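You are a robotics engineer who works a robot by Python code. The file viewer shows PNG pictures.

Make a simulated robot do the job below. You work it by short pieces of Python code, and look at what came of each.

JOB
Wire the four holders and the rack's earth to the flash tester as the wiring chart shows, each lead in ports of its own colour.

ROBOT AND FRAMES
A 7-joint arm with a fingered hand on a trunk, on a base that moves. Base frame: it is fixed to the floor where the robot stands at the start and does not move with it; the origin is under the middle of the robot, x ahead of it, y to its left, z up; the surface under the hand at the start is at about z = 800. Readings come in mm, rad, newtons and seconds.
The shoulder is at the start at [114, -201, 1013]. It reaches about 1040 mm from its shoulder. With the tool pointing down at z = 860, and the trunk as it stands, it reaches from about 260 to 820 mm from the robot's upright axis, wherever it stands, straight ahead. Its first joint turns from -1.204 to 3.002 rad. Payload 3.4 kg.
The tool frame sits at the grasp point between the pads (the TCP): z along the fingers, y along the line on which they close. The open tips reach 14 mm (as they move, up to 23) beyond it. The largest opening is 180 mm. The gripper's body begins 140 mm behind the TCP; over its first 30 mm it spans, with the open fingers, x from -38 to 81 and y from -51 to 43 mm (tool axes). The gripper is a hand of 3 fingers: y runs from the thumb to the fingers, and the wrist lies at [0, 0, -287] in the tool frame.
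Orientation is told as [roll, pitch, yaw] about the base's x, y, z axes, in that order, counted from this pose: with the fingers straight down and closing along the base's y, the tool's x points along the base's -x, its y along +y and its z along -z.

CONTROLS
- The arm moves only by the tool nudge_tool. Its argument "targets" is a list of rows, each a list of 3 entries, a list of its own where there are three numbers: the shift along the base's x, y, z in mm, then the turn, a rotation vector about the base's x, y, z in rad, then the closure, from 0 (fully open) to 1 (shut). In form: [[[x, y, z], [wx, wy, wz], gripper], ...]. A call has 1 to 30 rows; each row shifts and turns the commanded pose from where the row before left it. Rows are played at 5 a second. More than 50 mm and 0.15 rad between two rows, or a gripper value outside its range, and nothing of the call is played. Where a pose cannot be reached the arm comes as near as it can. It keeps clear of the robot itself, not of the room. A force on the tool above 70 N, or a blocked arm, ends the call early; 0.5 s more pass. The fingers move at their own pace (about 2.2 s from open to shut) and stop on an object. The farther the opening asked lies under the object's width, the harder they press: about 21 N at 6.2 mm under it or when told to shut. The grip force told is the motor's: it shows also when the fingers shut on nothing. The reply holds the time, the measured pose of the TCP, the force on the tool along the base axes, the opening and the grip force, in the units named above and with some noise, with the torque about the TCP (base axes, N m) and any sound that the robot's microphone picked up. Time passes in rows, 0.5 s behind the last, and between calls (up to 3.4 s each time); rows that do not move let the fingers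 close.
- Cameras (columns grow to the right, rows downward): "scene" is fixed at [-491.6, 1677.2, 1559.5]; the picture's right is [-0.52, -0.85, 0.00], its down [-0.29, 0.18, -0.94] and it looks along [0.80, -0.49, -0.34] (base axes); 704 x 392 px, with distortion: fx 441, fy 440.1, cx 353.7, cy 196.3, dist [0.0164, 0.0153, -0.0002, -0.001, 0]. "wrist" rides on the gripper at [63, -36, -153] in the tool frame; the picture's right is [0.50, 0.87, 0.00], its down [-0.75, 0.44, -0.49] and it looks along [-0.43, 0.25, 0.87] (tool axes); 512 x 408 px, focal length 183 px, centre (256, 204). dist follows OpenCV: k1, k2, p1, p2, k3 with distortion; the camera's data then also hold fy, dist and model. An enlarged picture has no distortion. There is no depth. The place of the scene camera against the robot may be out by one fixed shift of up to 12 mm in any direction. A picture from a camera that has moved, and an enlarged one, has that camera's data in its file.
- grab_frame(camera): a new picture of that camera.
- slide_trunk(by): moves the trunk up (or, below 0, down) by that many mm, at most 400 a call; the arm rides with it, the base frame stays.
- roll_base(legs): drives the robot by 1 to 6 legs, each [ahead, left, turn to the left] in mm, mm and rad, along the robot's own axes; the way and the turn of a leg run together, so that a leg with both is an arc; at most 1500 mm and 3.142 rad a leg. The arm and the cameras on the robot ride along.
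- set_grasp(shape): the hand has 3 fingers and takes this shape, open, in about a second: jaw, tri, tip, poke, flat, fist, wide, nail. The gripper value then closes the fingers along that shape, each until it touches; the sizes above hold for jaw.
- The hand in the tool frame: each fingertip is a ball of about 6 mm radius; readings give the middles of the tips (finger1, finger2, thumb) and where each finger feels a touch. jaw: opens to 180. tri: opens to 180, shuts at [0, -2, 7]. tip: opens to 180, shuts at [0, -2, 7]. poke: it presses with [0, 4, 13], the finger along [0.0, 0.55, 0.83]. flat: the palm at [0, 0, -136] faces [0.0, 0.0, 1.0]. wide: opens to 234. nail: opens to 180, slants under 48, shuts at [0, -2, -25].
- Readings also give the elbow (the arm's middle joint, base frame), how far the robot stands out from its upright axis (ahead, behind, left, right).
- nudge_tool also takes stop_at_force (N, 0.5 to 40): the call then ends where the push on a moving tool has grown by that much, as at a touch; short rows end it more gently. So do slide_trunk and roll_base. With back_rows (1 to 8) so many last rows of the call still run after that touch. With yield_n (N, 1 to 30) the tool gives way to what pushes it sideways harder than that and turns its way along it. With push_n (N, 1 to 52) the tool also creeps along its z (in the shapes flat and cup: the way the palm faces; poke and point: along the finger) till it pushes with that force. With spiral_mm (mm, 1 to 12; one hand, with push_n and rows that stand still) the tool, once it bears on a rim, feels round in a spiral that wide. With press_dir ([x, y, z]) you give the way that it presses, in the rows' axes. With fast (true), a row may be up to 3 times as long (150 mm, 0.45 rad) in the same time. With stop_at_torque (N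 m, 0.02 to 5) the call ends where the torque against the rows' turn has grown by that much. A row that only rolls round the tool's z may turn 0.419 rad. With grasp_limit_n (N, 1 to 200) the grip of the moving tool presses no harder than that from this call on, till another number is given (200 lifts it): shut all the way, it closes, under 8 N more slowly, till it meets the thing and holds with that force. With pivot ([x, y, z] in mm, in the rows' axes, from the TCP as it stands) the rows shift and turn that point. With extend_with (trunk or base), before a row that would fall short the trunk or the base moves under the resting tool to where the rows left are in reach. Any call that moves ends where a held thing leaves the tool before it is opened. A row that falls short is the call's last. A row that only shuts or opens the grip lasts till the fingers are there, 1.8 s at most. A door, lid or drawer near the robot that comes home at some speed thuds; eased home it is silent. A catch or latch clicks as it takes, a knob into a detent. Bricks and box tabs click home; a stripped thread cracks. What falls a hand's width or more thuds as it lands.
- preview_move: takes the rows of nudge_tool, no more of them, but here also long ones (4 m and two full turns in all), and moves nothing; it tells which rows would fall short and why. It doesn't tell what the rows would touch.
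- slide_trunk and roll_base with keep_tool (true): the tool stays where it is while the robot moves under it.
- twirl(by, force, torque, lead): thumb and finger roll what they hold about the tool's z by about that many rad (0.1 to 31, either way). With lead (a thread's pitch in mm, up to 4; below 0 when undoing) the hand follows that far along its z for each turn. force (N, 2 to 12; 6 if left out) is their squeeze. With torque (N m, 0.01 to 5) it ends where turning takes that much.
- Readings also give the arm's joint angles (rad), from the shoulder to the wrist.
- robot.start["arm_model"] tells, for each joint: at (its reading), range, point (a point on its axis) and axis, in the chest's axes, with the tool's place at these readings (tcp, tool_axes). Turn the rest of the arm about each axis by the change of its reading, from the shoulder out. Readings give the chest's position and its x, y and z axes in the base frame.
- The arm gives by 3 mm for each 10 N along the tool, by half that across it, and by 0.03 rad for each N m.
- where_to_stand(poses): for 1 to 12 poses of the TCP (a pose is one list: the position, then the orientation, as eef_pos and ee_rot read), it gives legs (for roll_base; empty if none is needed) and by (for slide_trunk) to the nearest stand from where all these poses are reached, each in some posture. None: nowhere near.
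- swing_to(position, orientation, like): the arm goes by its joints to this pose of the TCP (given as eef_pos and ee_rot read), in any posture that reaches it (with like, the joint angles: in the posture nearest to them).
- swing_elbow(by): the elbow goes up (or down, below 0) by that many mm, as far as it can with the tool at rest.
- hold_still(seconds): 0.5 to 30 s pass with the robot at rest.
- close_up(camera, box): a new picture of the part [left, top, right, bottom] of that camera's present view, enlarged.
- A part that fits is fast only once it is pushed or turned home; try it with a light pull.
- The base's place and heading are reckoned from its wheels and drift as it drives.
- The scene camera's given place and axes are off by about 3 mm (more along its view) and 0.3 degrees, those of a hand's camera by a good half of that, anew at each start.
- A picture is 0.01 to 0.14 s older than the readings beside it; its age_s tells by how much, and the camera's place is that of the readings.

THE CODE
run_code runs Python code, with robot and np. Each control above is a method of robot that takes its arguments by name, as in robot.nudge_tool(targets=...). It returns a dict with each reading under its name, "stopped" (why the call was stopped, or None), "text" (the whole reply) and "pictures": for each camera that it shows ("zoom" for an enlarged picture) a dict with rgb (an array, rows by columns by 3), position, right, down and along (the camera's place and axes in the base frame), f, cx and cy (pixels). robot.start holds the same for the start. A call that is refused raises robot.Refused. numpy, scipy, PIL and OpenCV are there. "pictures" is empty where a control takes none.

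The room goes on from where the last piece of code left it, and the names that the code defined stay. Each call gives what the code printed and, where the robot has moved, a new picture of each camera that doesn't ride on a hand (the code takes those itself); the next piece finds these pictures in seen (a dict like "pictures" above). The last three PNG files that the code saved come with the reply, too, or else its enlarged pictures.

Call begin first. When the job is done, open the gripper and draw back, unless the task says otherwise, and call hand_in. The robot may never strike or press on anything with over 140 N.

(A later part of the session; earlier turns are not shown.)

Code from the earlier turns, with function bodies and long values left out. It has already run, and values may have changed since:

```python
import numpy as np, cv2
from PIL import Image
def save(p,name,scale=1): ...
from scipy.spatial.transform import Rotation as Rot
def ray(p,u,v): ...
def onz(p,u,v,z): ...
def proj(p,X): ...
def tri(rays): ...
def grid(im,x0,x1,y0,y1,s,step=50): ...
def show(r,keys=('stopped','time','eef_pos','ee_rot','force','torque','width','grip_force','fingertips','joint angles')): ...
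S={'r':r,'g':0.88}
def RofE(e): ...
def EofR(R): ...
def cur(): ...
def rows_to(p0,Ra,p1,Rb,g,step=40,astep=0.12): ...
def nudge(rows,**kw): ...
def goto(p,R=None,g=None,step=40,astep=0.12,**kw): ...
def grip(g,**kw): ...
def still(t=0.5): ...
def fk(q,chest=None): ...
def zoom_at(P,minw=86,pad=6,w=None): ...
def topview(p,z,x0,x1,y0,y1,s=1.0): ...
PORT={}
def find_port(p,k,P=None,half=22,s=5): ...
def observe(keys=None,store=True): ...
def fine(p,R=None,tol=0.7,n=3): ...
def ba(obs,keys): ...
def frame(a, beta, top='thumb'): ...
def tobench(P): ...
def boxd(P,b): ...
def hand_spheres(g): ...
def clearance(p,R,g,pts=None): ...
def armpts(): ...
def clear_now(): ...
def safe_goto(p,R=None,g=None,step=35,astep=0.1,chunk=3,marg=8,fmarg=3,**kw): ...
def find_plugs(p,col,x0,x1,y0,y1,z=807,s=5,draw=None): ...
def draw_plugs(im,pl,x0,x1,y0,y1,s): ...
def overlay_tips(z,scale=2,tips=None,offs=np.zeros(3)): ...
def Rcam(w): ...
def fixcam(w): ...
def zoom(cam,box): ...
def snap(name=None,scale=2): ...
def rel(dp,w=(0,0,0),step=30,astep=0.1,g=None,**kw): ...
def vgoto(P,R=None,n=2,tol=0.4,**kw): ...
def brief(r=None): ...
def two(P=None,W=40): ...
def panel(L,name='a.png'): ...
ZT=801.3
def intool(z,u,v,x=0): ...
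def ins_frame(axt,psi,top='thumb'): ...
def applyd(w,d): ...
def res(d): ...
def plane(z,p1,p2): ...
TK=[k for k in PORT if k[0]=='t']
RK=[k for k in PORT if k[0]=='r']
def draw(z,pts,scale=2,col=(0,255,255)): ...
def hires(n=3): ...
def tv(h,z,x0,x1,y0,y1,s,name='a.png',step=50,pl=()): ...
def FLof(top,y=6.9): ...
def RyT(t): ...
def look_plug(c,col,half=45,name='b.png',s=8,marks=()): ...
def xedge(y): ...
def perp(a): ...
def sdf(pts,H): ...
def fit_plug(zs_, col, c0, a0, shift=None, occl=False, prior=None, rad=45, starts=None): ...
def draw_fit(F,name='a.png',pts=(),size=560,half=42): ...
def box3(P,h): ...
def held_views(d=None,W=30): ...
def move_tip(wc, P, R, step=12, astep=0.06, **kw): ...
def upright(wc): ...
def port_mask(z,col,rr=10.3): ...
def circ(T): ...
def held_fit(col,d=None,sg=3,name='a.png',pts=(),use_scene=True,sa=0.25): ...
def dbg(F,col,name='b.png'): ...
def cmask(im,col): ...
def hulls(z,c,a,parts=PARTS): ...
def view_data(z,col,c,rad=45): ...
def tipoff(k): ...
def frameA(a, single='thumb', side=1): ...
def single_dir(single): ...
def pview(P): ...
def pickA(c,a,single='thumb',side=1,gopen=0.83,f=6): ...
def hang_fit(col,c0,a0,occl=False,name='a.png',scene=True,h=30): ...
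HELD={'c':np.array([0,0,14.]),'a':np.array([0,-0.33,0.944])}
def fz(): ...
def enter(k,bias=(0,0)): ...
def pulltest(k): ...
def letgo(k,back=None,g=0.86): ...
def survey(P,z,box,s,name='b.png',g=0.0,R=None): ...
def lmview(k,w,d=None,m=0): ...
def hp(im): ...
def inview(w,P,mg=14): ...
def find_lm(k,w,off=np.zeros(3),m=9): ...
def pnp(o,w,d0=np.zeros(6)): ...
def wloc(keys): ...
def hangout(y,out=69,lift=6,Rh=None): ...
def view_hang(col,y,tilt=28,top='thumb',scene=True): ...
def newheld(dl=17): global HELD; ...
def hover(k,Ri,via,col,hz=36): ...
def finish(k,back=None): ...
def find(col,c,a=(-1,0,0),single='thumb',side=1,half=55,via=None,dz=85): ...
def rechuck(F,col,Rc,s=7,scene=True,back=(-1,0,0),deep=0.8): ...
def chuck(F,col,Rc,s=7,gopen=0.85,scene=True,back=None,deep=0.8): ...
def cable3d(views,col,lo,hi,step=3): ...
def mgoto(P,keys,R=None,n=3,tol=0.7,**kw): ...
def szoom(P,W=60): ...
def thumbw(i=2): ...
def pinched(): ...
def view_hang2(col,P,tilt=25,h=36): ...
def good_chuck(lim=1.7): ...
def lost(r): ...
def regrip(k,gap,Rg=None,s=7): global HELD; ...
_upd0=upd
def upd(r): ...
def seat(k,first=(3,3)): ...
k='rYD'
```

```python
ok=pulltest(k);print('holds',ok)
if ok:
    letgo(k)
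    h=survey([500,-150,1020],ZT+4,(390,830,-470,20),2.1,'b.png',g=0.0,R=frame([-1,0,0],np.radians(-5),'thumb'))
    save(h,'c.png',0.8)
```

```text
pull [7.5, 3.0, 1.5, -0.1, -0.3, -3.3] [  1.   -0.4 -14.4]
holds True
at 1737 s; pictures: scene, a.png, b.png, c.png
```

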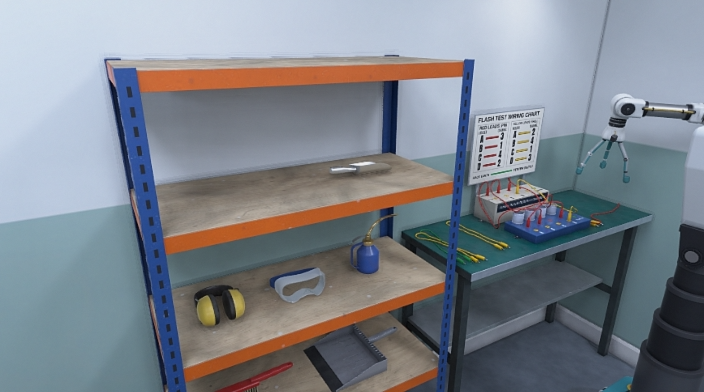

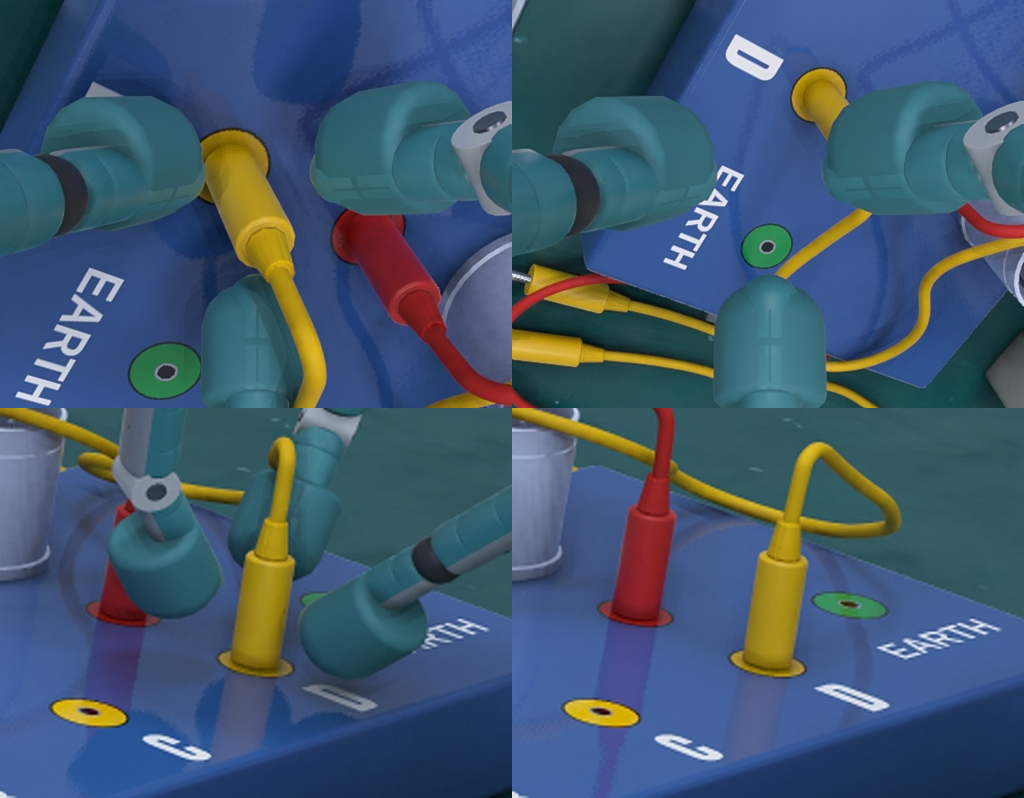

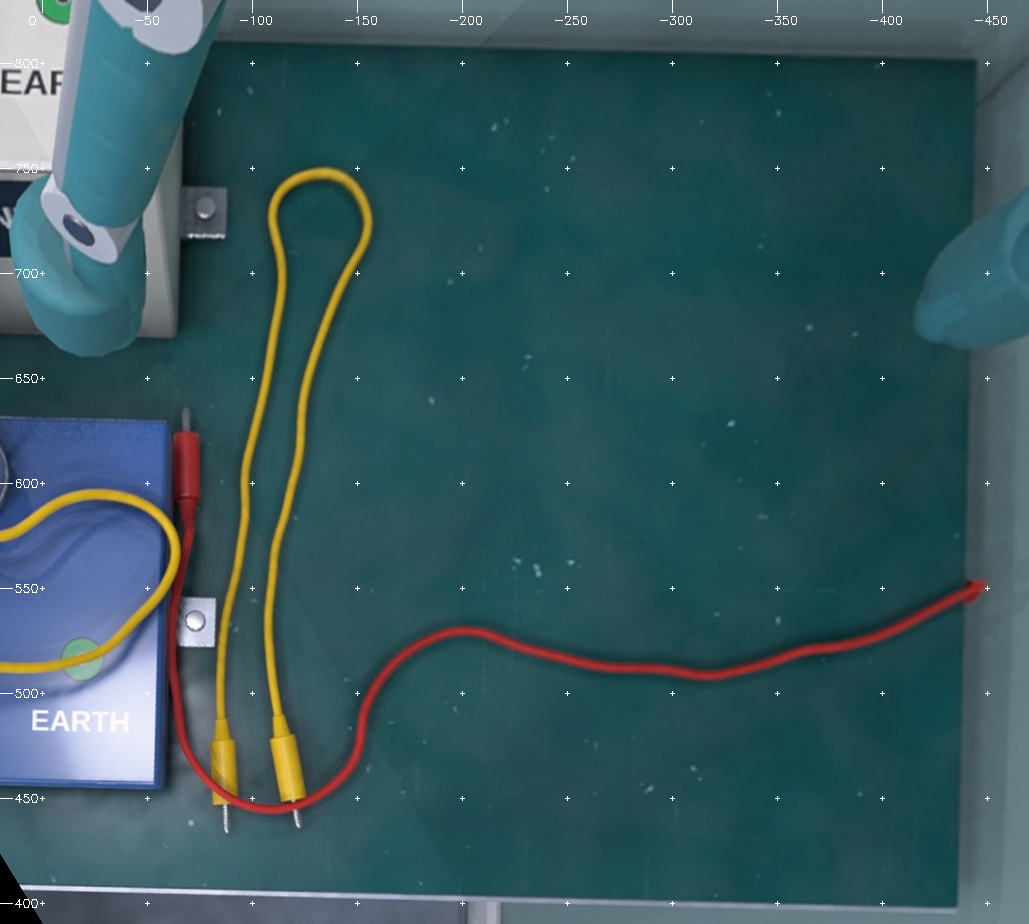

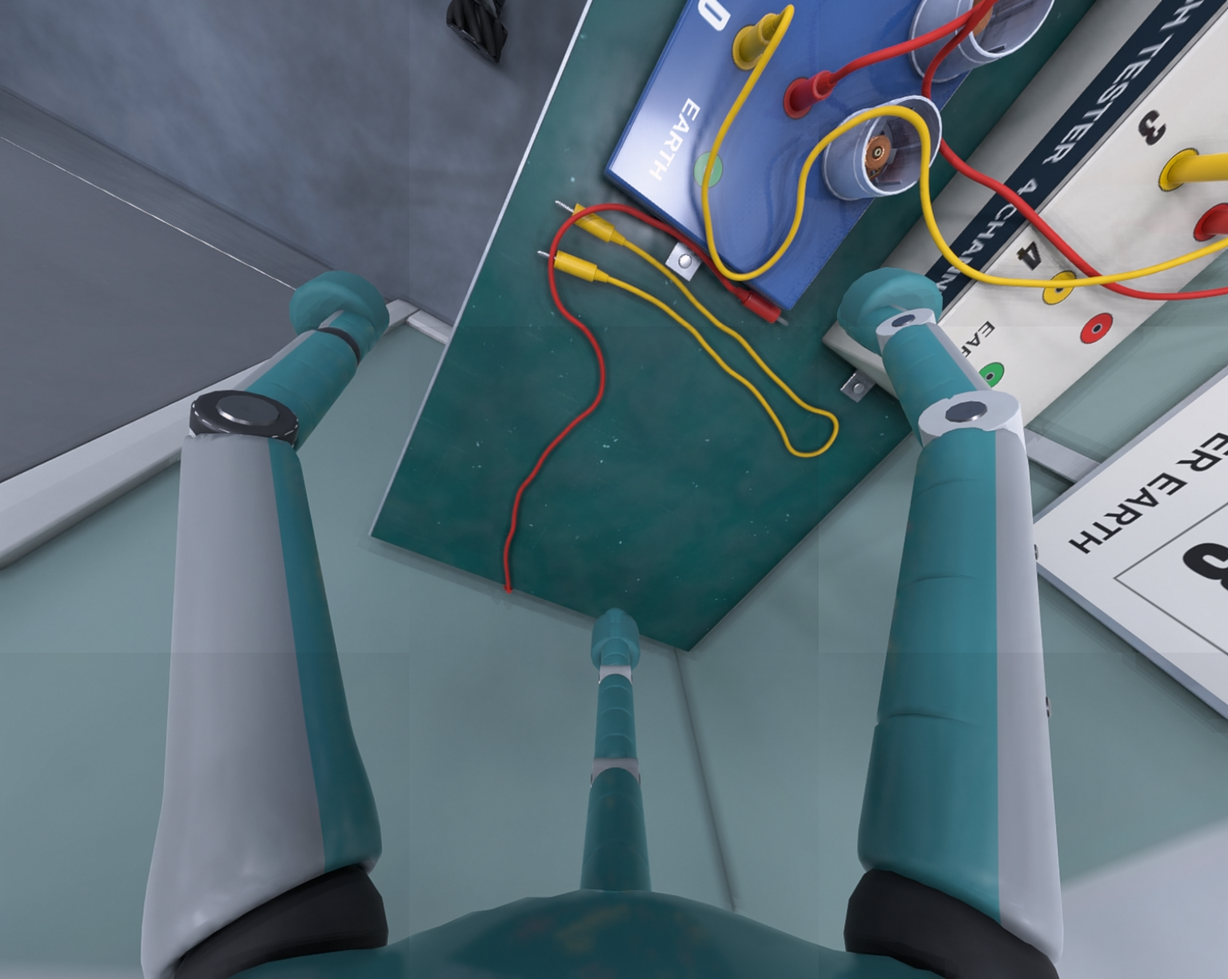

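```python
V=[]
Rv=frame([-1,0,0],0.0,'thumb')
for P_ in [[440,-210,900],[520,-190,900],[430,-130,900]]:
    r=safe_goto(P_,Rv,g=0.3);still(0.6)
    V.append(zoom_at(box3(np.array([470,-130,810.]),45)))
V.append(szoom([470,-130,810],50))
ims=[cv2.resize(np.ascontiguousarray(v['rgb']).astype(np.uint8),(512,408)) for v in V]
Image.fromarray(np.vstack([np.hstack(ims[:2]),np.hstack(ims[2:])])).save('a.png')
```

```text
at 1745 s; pictures: scene, a.png
```

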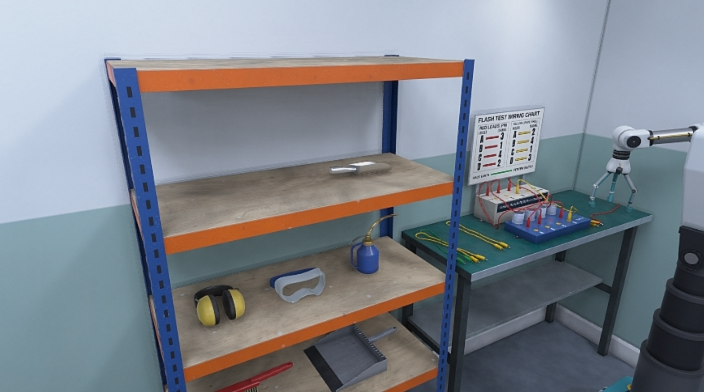

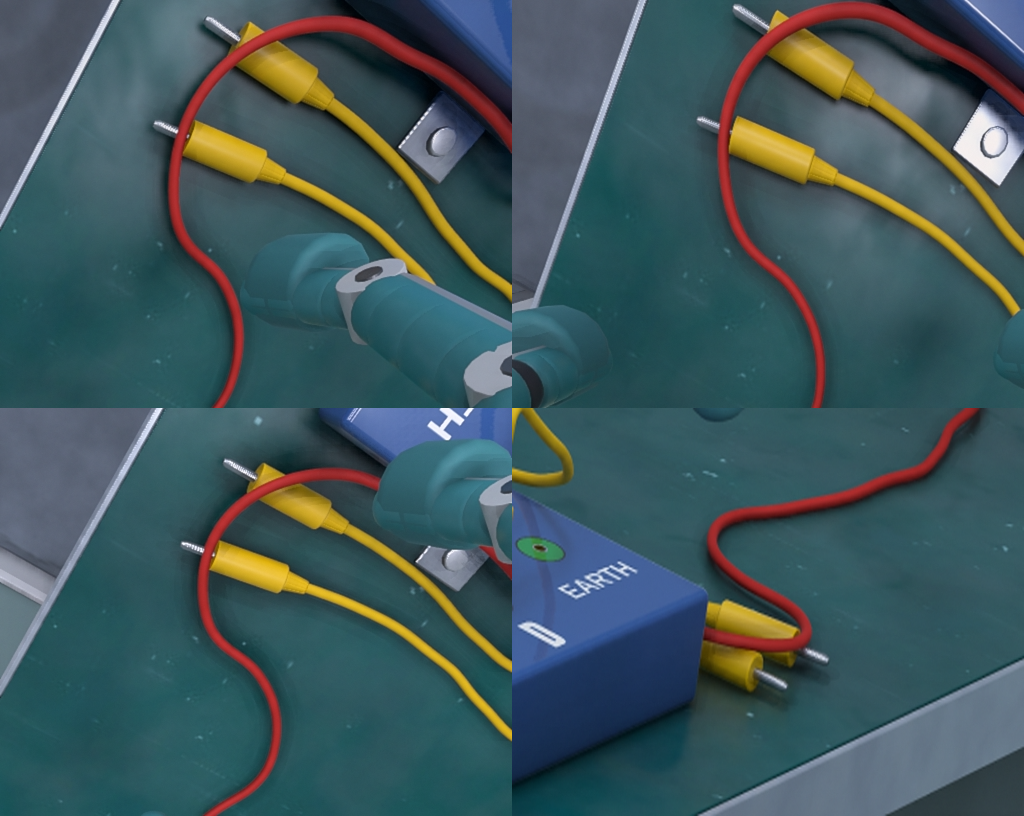

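```python
Q=cable3d(V[:3],'R',[435,-175,800],[530,-55,835],step=1)
print(len(Q))
for y in range(-70,-172,-8):
    q=Q[abs(Q[:,1]-y)<1.0]
    if len(q): print(y,q.mean(0).round(1),q.std(0).round(1))
```

```text
8188
-70 [469.8 -70.  815.4] [2.  0.  5.1]
-78 [459.2 -78.  815.6] [1.4 0.  4.7]
-86 [452.5 -86.  816.5] [1. 0. 4.]
-94 [448.3 -94.  816.6] [1.1 0.  5.2]
-102 [ 446.  -102.   816.8] [1.  0.  5.1]
-110 [ 445.6 -110.   815.6] [0.9 0.  5.2]
-118 [ 447.1 -118.   814.8] [1.  0.  5.1]
-126 [ 450.4 -126.   813.1] [1.  0.  6.8]
-134 [ 455.4 -134.   810.4] [0.8 0.  6.3]
-142 [ 462.6 -142.   807.9] [1. 0. 5.]
-150 [ 482.5 -150.   806. ] [5.2 0.  4. ]
-158 [ 505.2 -158.   805.7] [1.3 0.  4.1]
-166 [ 514.8 -166.   807.4] [1.2 0.  5.1]
at 1745 s; pictures: none, as the robot has not moved
```

```python
Ra=frameA([0,-1,0],'f2',1)
Cc=np.array([446.,-104.5,813.3]);Pg=Cc-Ra@(single_dir('f2')*2.2+[0,0,7])
print(clearance(Pg,Ra,0.92))
r=safe_goto(Pg+[0,0,50],Ra,g=0.92)
w=vgoto(Pg+[0,0,14],Ra,n=4,tol=0.5,step=15,stop_at_force=3);print((w['tcp']-Pg).round(1),S['r']['fingertips'])
L=[two()]
r=rel([0,0,-14.5],step=1.5,stop_at_force=1.2);print((snap()['tcp']-Pg).round(1))
L.append(two());panel(L,'a.png')
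```

```text
{'finger': (14.7, 'table'), 'palm': (100.3, 'rack'), 'wrist': (200.1, 'rack'), 'camera': (144.3, 'rack')}
[ 1.6  0.2 14.7] [[12.2, 7.3, 7.1], [-11.0, 6.6, 7.4], [-0.7, -14.2, 6.8]]
[ 0.8 -0.7 -0.2]
at 1756 s; pictures: scene, a.png
```

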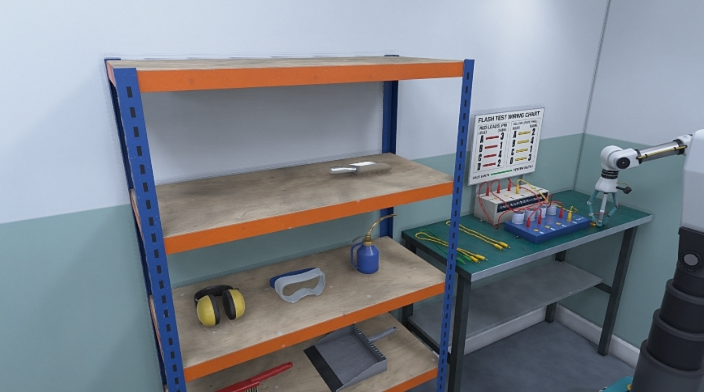

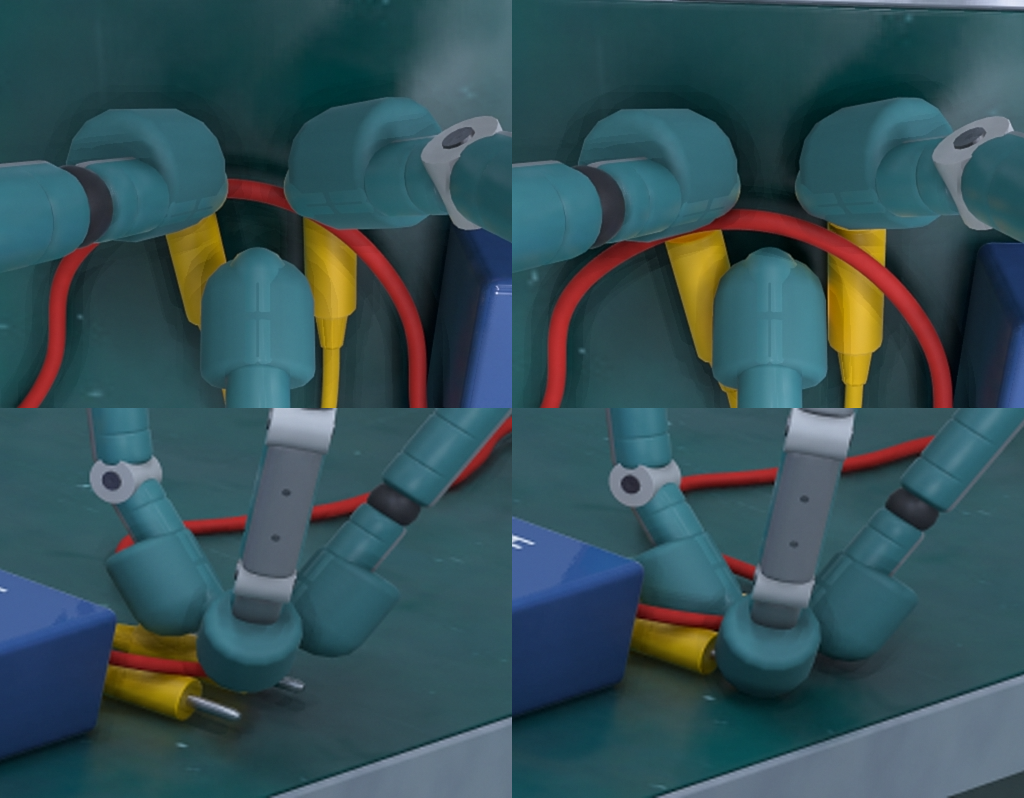

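```python
r=rel([0,0,-1.5],step=1,stop_at_force=1.2)
S['g']=1.0
r=upd(robot.nudge_tool(targets=[[[0,0,0],[0,0,0],1.0]]*5,grasp_limit_n=8));brief()
L=[two()]
r=rel([0,-5,25],step=4);still(0.5);brief()
L.append(two());panel(L,'a.png');save(szoom([520,-160,830],110),'b.png',1.5)
```

```text
time: 1757.9 | eef_pos: [446.3, -105.0, 818.6] | ee_rot: [0.0, -0.006, -0.522] | force: [-0.2, 0.4, 0.2] | mean force: [-0.31, -0.17, 0.41] | torque: [0.02, 0.01, 0.0] | width: 0.1 | grip_force: 7.8 | fingertips: [[4.2, 3.3, 9.0], [-7.0, 6.0, 9.2], [0.3, -5.7, 8.1]]
time: 1760.3 | eef_pos: [445.5, -110.3, 843.5] | ee_rot: [0.0, -0.006, -0.522] | force: [0.1, 0.0, 0.6] | mean force: [-0.28, -0.14, -0.03] | torque: [0.02, 0.01, 0.0] | width: 0.1 | grip_force: 8.2 | fingertips: [[4.2, 3.3, 9.0], [-7.0, 6.0, 9.2], [0.3, -5.7, 8.1]]
at 1760 s; pictures: scene, a.png, b.png
```

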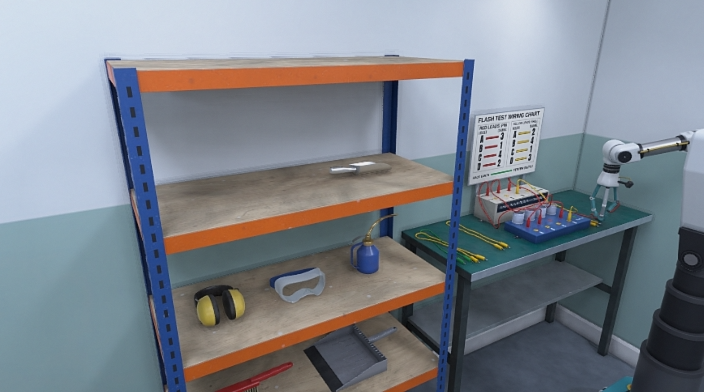

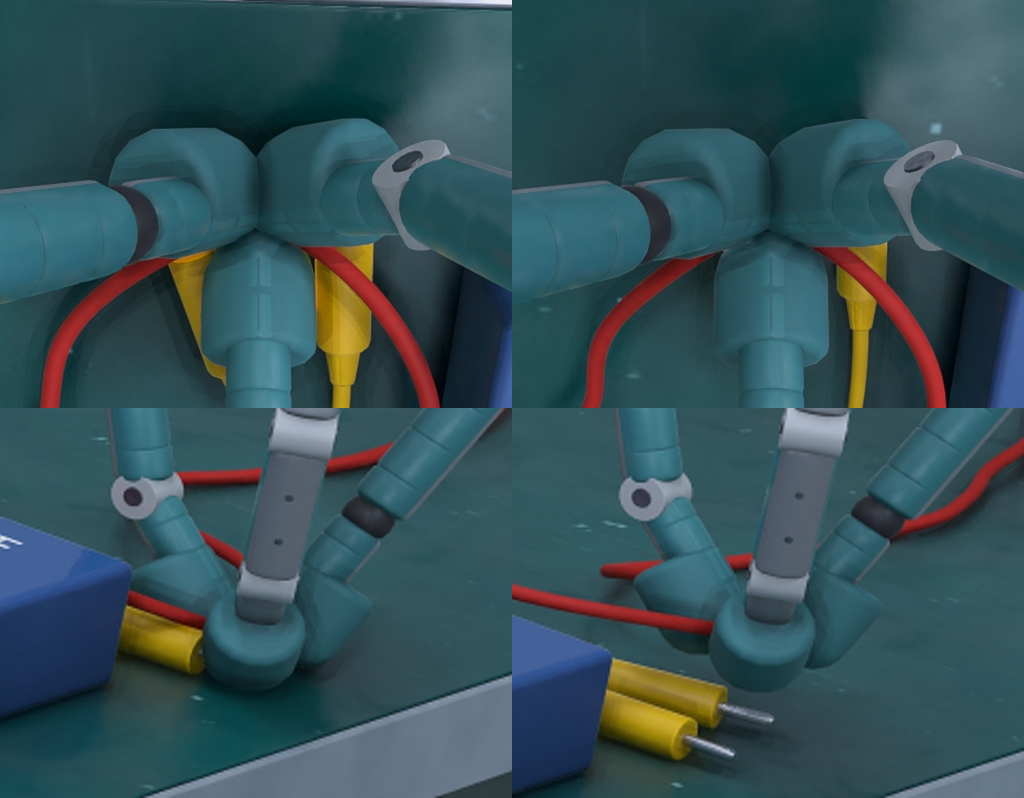

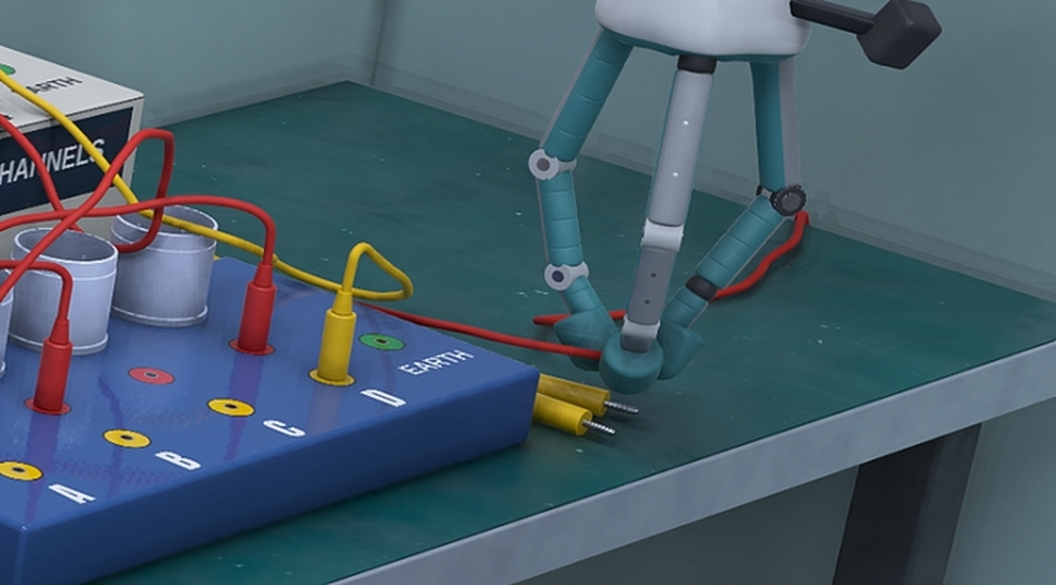

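```python
for P_ in [[470,-135,880],[520,-145,945],[540,-165,1015],[525,-215,1050]]:
    r=safe_goto(P_,Ra,step=10)
    if r is None: break
still(1.0);brief()
zs=szoom([520,-200,900],170);save(zs,'b.png',1.5);w=snap('a.png')
```

```text
time: 1772.9 | eef_pos: [525.6, -214.6, 1050.6] | ee_rot: [-0.007, -0.003, -0.522] | force: [-0.3, 0.1, -1.1] | mean force: [-0.12, -0.05, -0.34] | torque: [0.0, -0.05, 0.03] | width: 0.1 | grip_force: 7.9 | fingertips: [[4.2, 3.3, 9.0], [-7.0, 6.0, 9.2], [0.3, -5.7, 8.1]]
at 1773 s; pictures: scene, b.png, a.png
```

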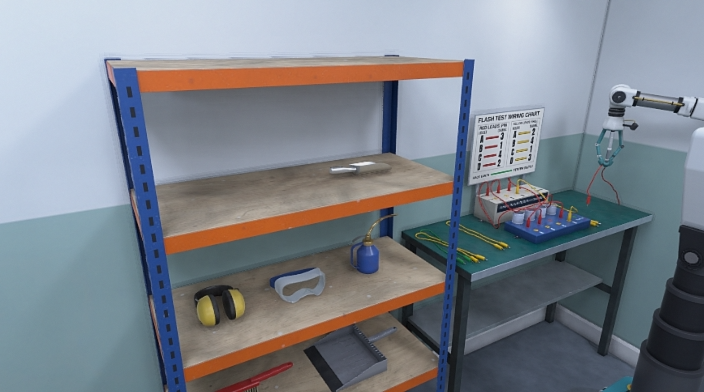

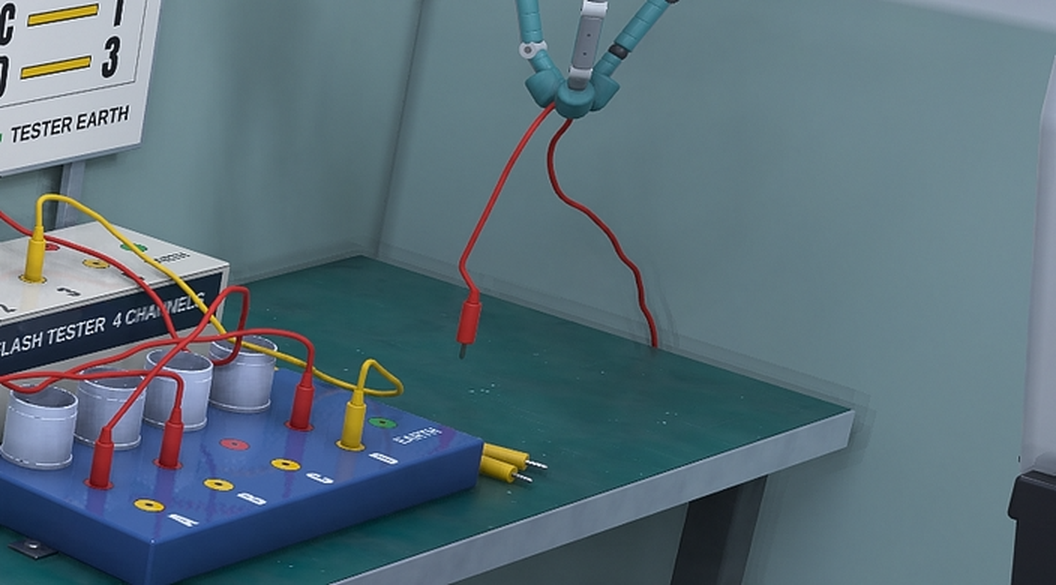

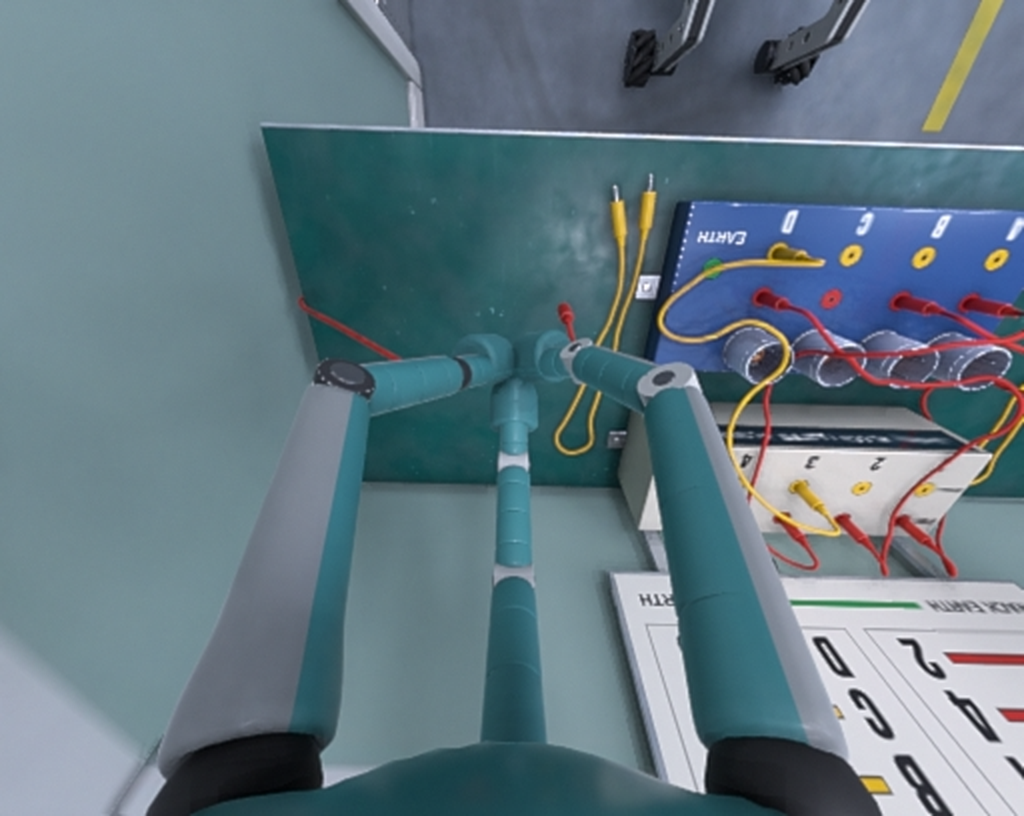

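```python
for P_ in [[535,-330,1120],[538,-345,1200],[538,-340,1280]]:
    r=safe_goto(P_,Ra,step=10)
    if r is None: break
still(1.0);brief();print(clear_now(),S['r']['joint angles'])
zs=szoom([520,-300,1000],240);save(zs,'b.png',1.5);w=snap('a.png')
```

```text
time: 1787.5 | eef_pos: [538.5, -339.5, 1279.0] | ee_rot: [0.001, -0.001, -0.528] | force: [0.0, 0.1, -0.2] | mean force: [-0.14, -0.08, -0.71] | torque: [0.01, 0.02, 0.0] | width: 0.1 | grip_force: 8.3 | fingertips: [[3.5, 1.7, 8.5], [-7.0, 6.0, 9.2], [0.3, -5.7, 8.1]]
{'finger': (68.1, 'rwall'), 'palm': (75.1, 'rwall'), 'wrist': (55.0, 'rwall'), 'camera': (99.7, 'rwall'), 'forearm': (66.3, 'rwall'), 'upperarm': (176.4, 'rwall')} [2.119, 0.862, -1.674, 0.806, 1.602, -2.018, -1.115]
at 1787 s; pictures: scene, b.png, a.png
```

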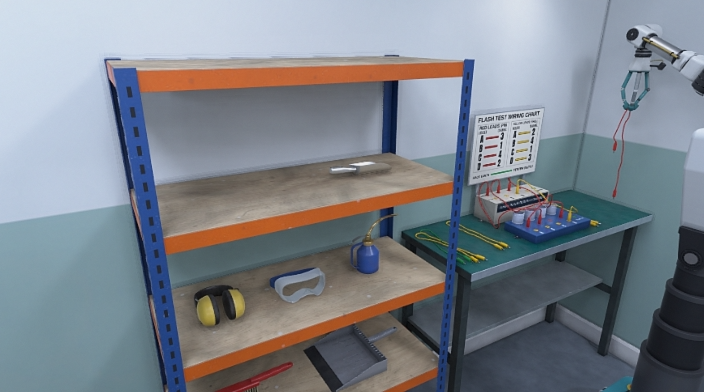

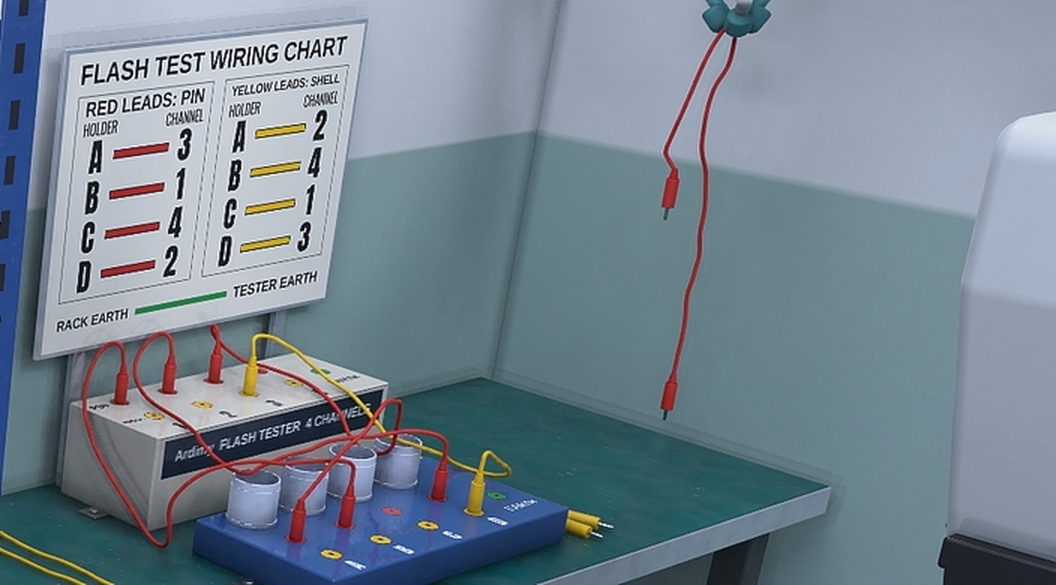

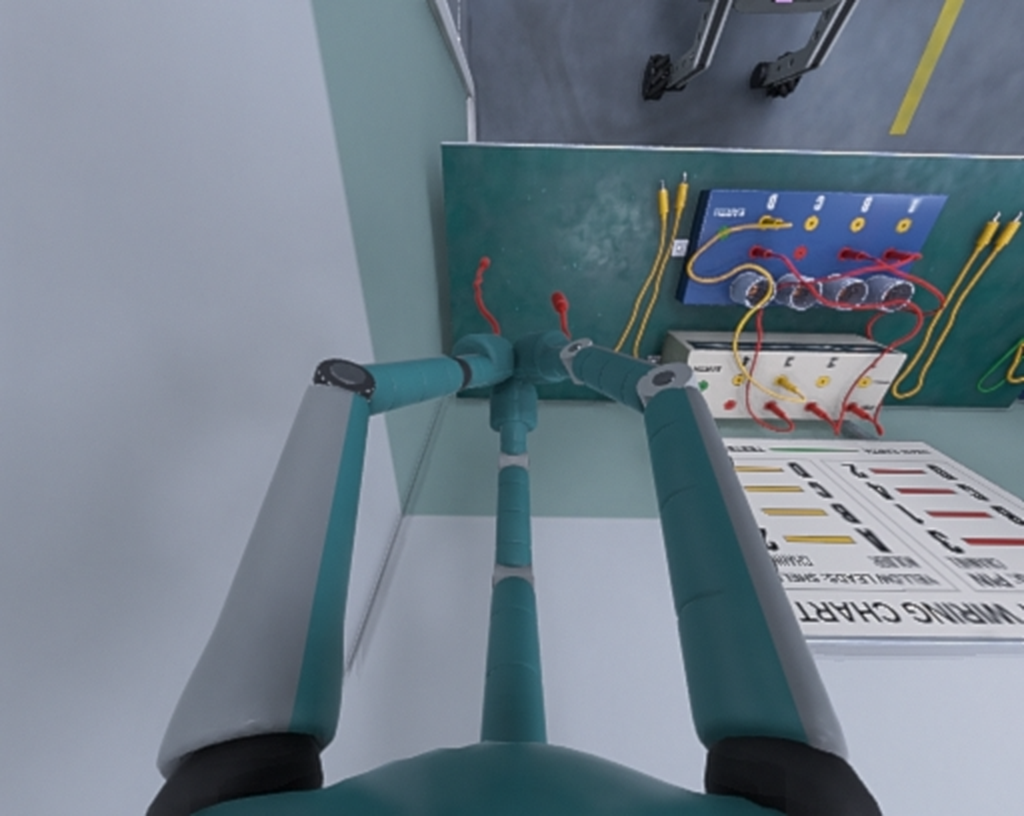

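```python
Pd=tri([ray(zs,668/1.5,395/1.5),ray(w,484/2,263/2)])[0];off=Pd-cur()[0];print(Pd,off)
Pd1=tri([ray(zs,670/1.5,190/1.5),ray(w,559/2,301/2)])[0];print(Pd1,Pd1-cur()[0])
yh=-290
tgt=np.array([xedge(yh)-26,yh,850])-off;print(tgt)
r=safe_goto([500,-270,1262],Ra,step=9,chunk=10)
r=safe_goto(tgt,Ra,step=8,chunk=10)
if r is not None:
    still(1.0);r=safe_goto(tgt+[0,0,-122],Ra,step=10,chunk=10)
still(1.0);print(clear_now(),S['r']['joint angles'],cur()[0])
zs=szoom([450,-280,900],200);save(zs,'b.png',1.5);w=snap('a.png')
```

```text
[ 546.93063573 -378.71029566  869.92209535] [   8.43063573  -39.21029566 -409.07790465]
[ 545.79816068 -296.32433694 1105.9512987 ] [   7.29816068   43.17566306 -173.0487013 ]
[ 362.70936427 -250.78970434 1259.07790465]
{'finger': (154.3, 'rwall'), 'palm': (161.3, 'rwall'), 'wrist': (141.3, 'rwall'), 'camera': (185.8, 'rwall'), 'forearm': (54.8, 'rwall'), 'upperarm': (61.8, 'rwall')} [2.525, 1.532, -2.122, 2.028, 1.77, -1.902, -0.531] [ 361.7 -248.9 1138.1]
at 1802 s; pictures: scene, b.png, a.png
```

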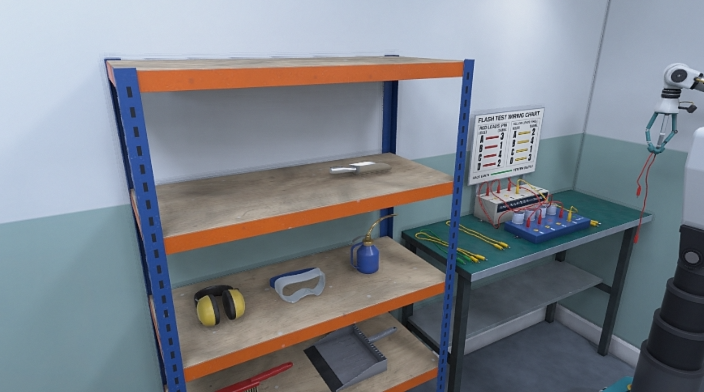

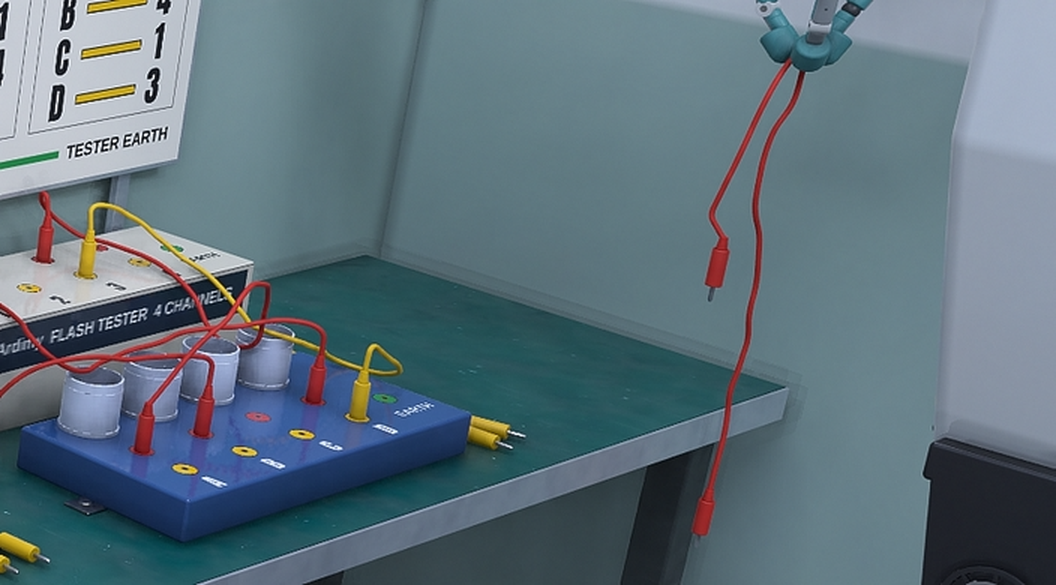

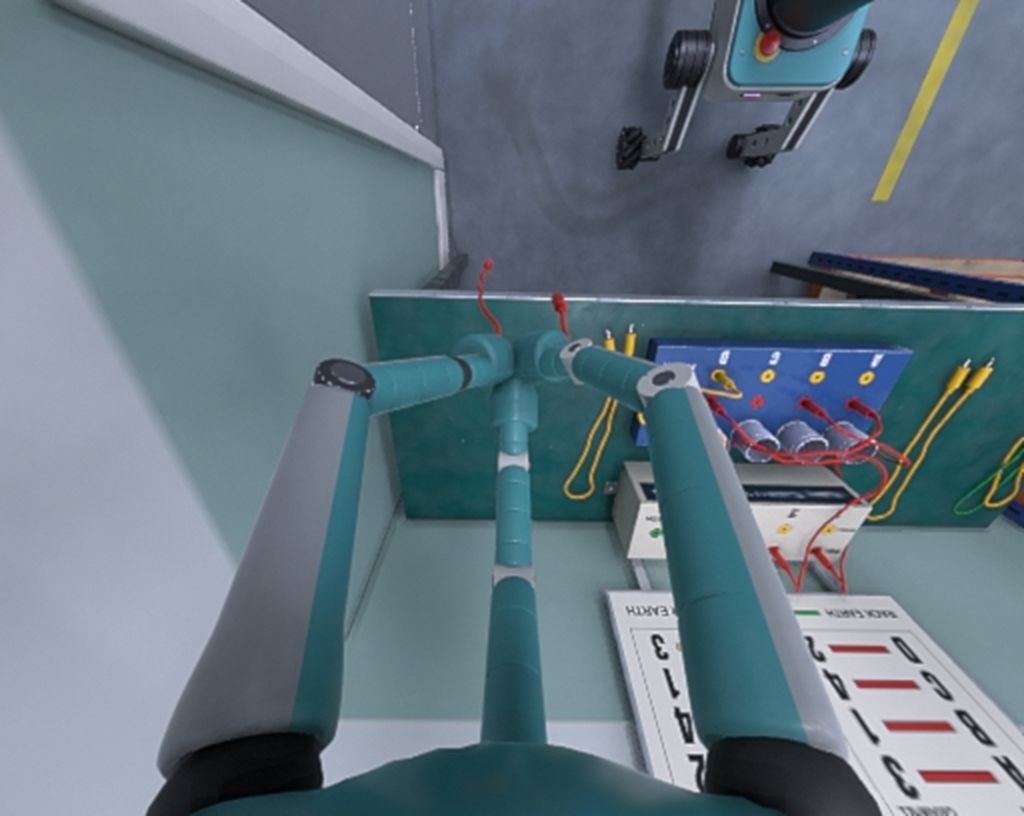

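```python
for th,y_,tl,rad in [(75,-270,5,332),(60,-285,10,332),(45,-295,15,330),(30,-300,20,327),(15,-305,22,322),(6,-305,22,318)]:
    t=np.radians(th);R_=Rot.from_rotvec([0,-np.radians(tl),0]).as_matrix()@Ra
    r=safe_goto([397+rad*np.cos(t),y_,801+rad*np.sin(t)],R_,step=10,chunk=10)
    if r is None: break
still(0.8);print(clear_now(),cur()[0])
save(szoom([540,-280,820],140),'b.png',1.5);w=snap('a.png')
```

```text
{'finger': (26.4, 'table'), 'palm': (113.0, 'rwall'), 'wrist': (91.6, 'rwall'), 'camera': (127.6, 'table'), 'forearm': (102.4, 'rwall'), 'upperarm': (199.9, 'rwall')} [ 712.7 -304.1  835.7]
at 1821 s; pictures: scene, b.png, a.png
```

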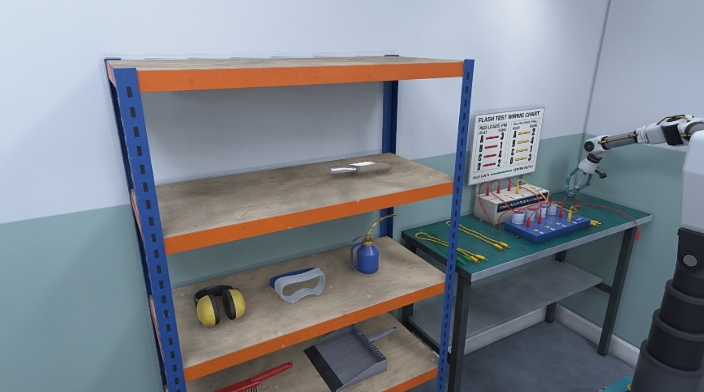

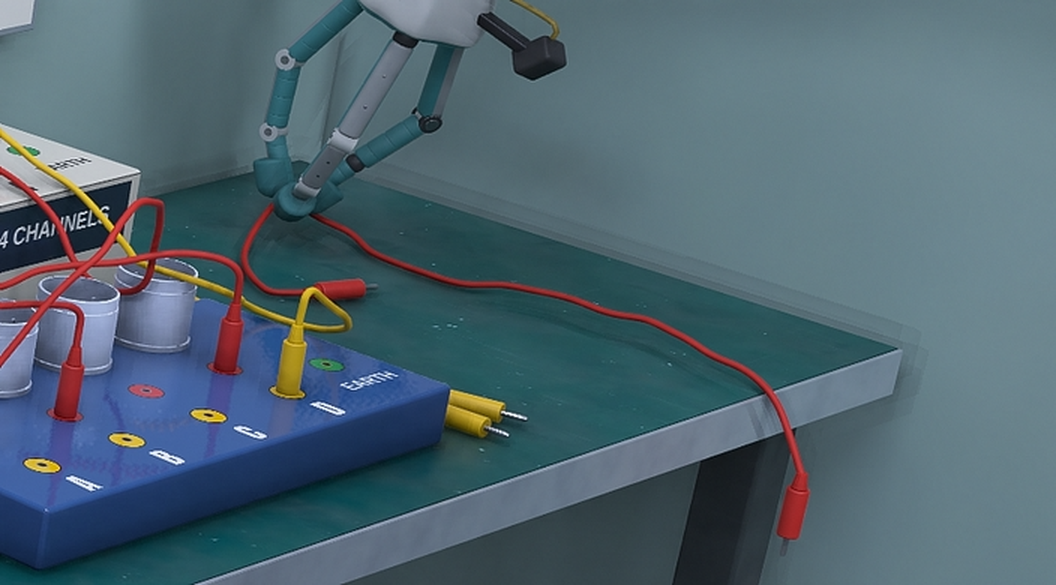

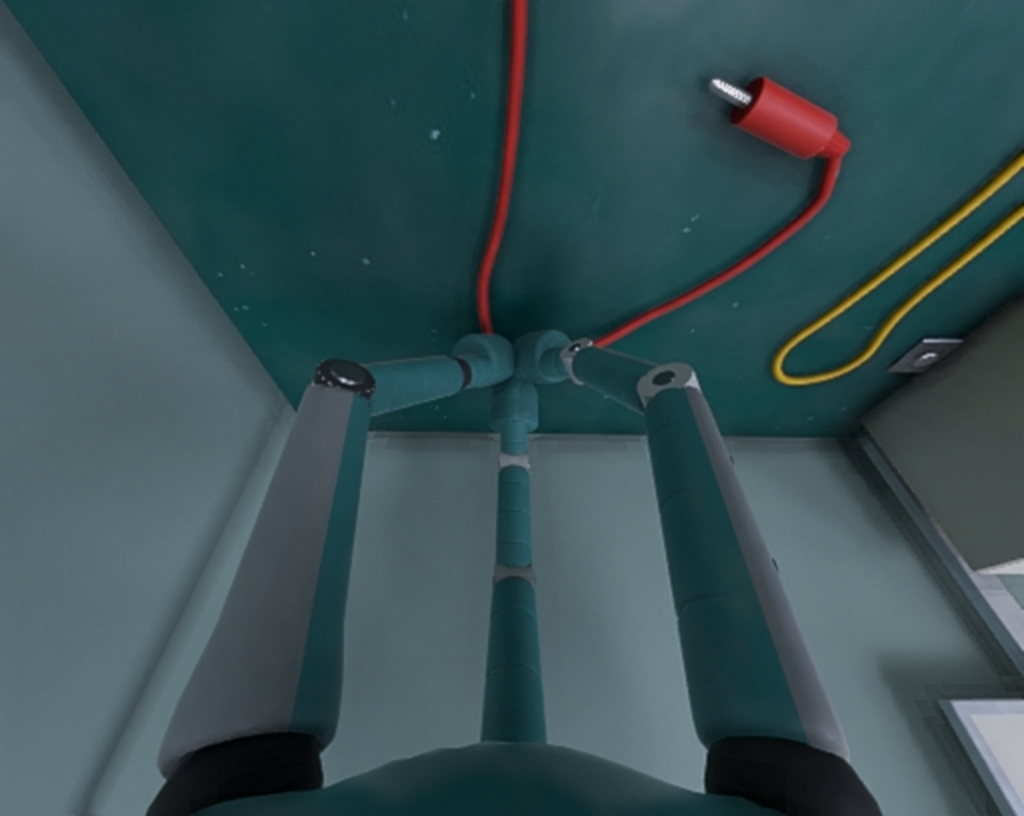

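```python
rel([0,0,-10],step=3,stop_at_force=1.5)
grip(0.8);still(0.5);rel([-10,0,60],step=12)
save(szoom([540,-280,820],140),'b.png',1.5)
Rv=frame([-1,0,0],np.radians(-17),'thumb')
for P_ in [[560,-270,950],[420,-270,920],[335,-285,850]]:
    r=safe_goto(P_,Rv,g=0.6)
    if r is None: break
if r is not None:
    F=view_hang2('R',[380,-290,728])
```

```text
{'finger': (39.1, 'table'), 'palm': (119.3, 'rwall'), 'wrist': (99.1, 'rwall'), 'camera': (183.8, 'table'), 'forearm': (59.1, 'rwall'), 'upperarm': (66.1, 'rwall')} [1.604, 1.847, -2.307, 2.119, 0.81, -0.597, 0.644]
hang [ 375.5 -281.6  733.7] [ 0.    -0.001 -1.   ] [ 3.9 -4.3 -0.1] [(195, 263), (303, 397)]
at 1842 s; pictures: scene, b.png, a.png
```

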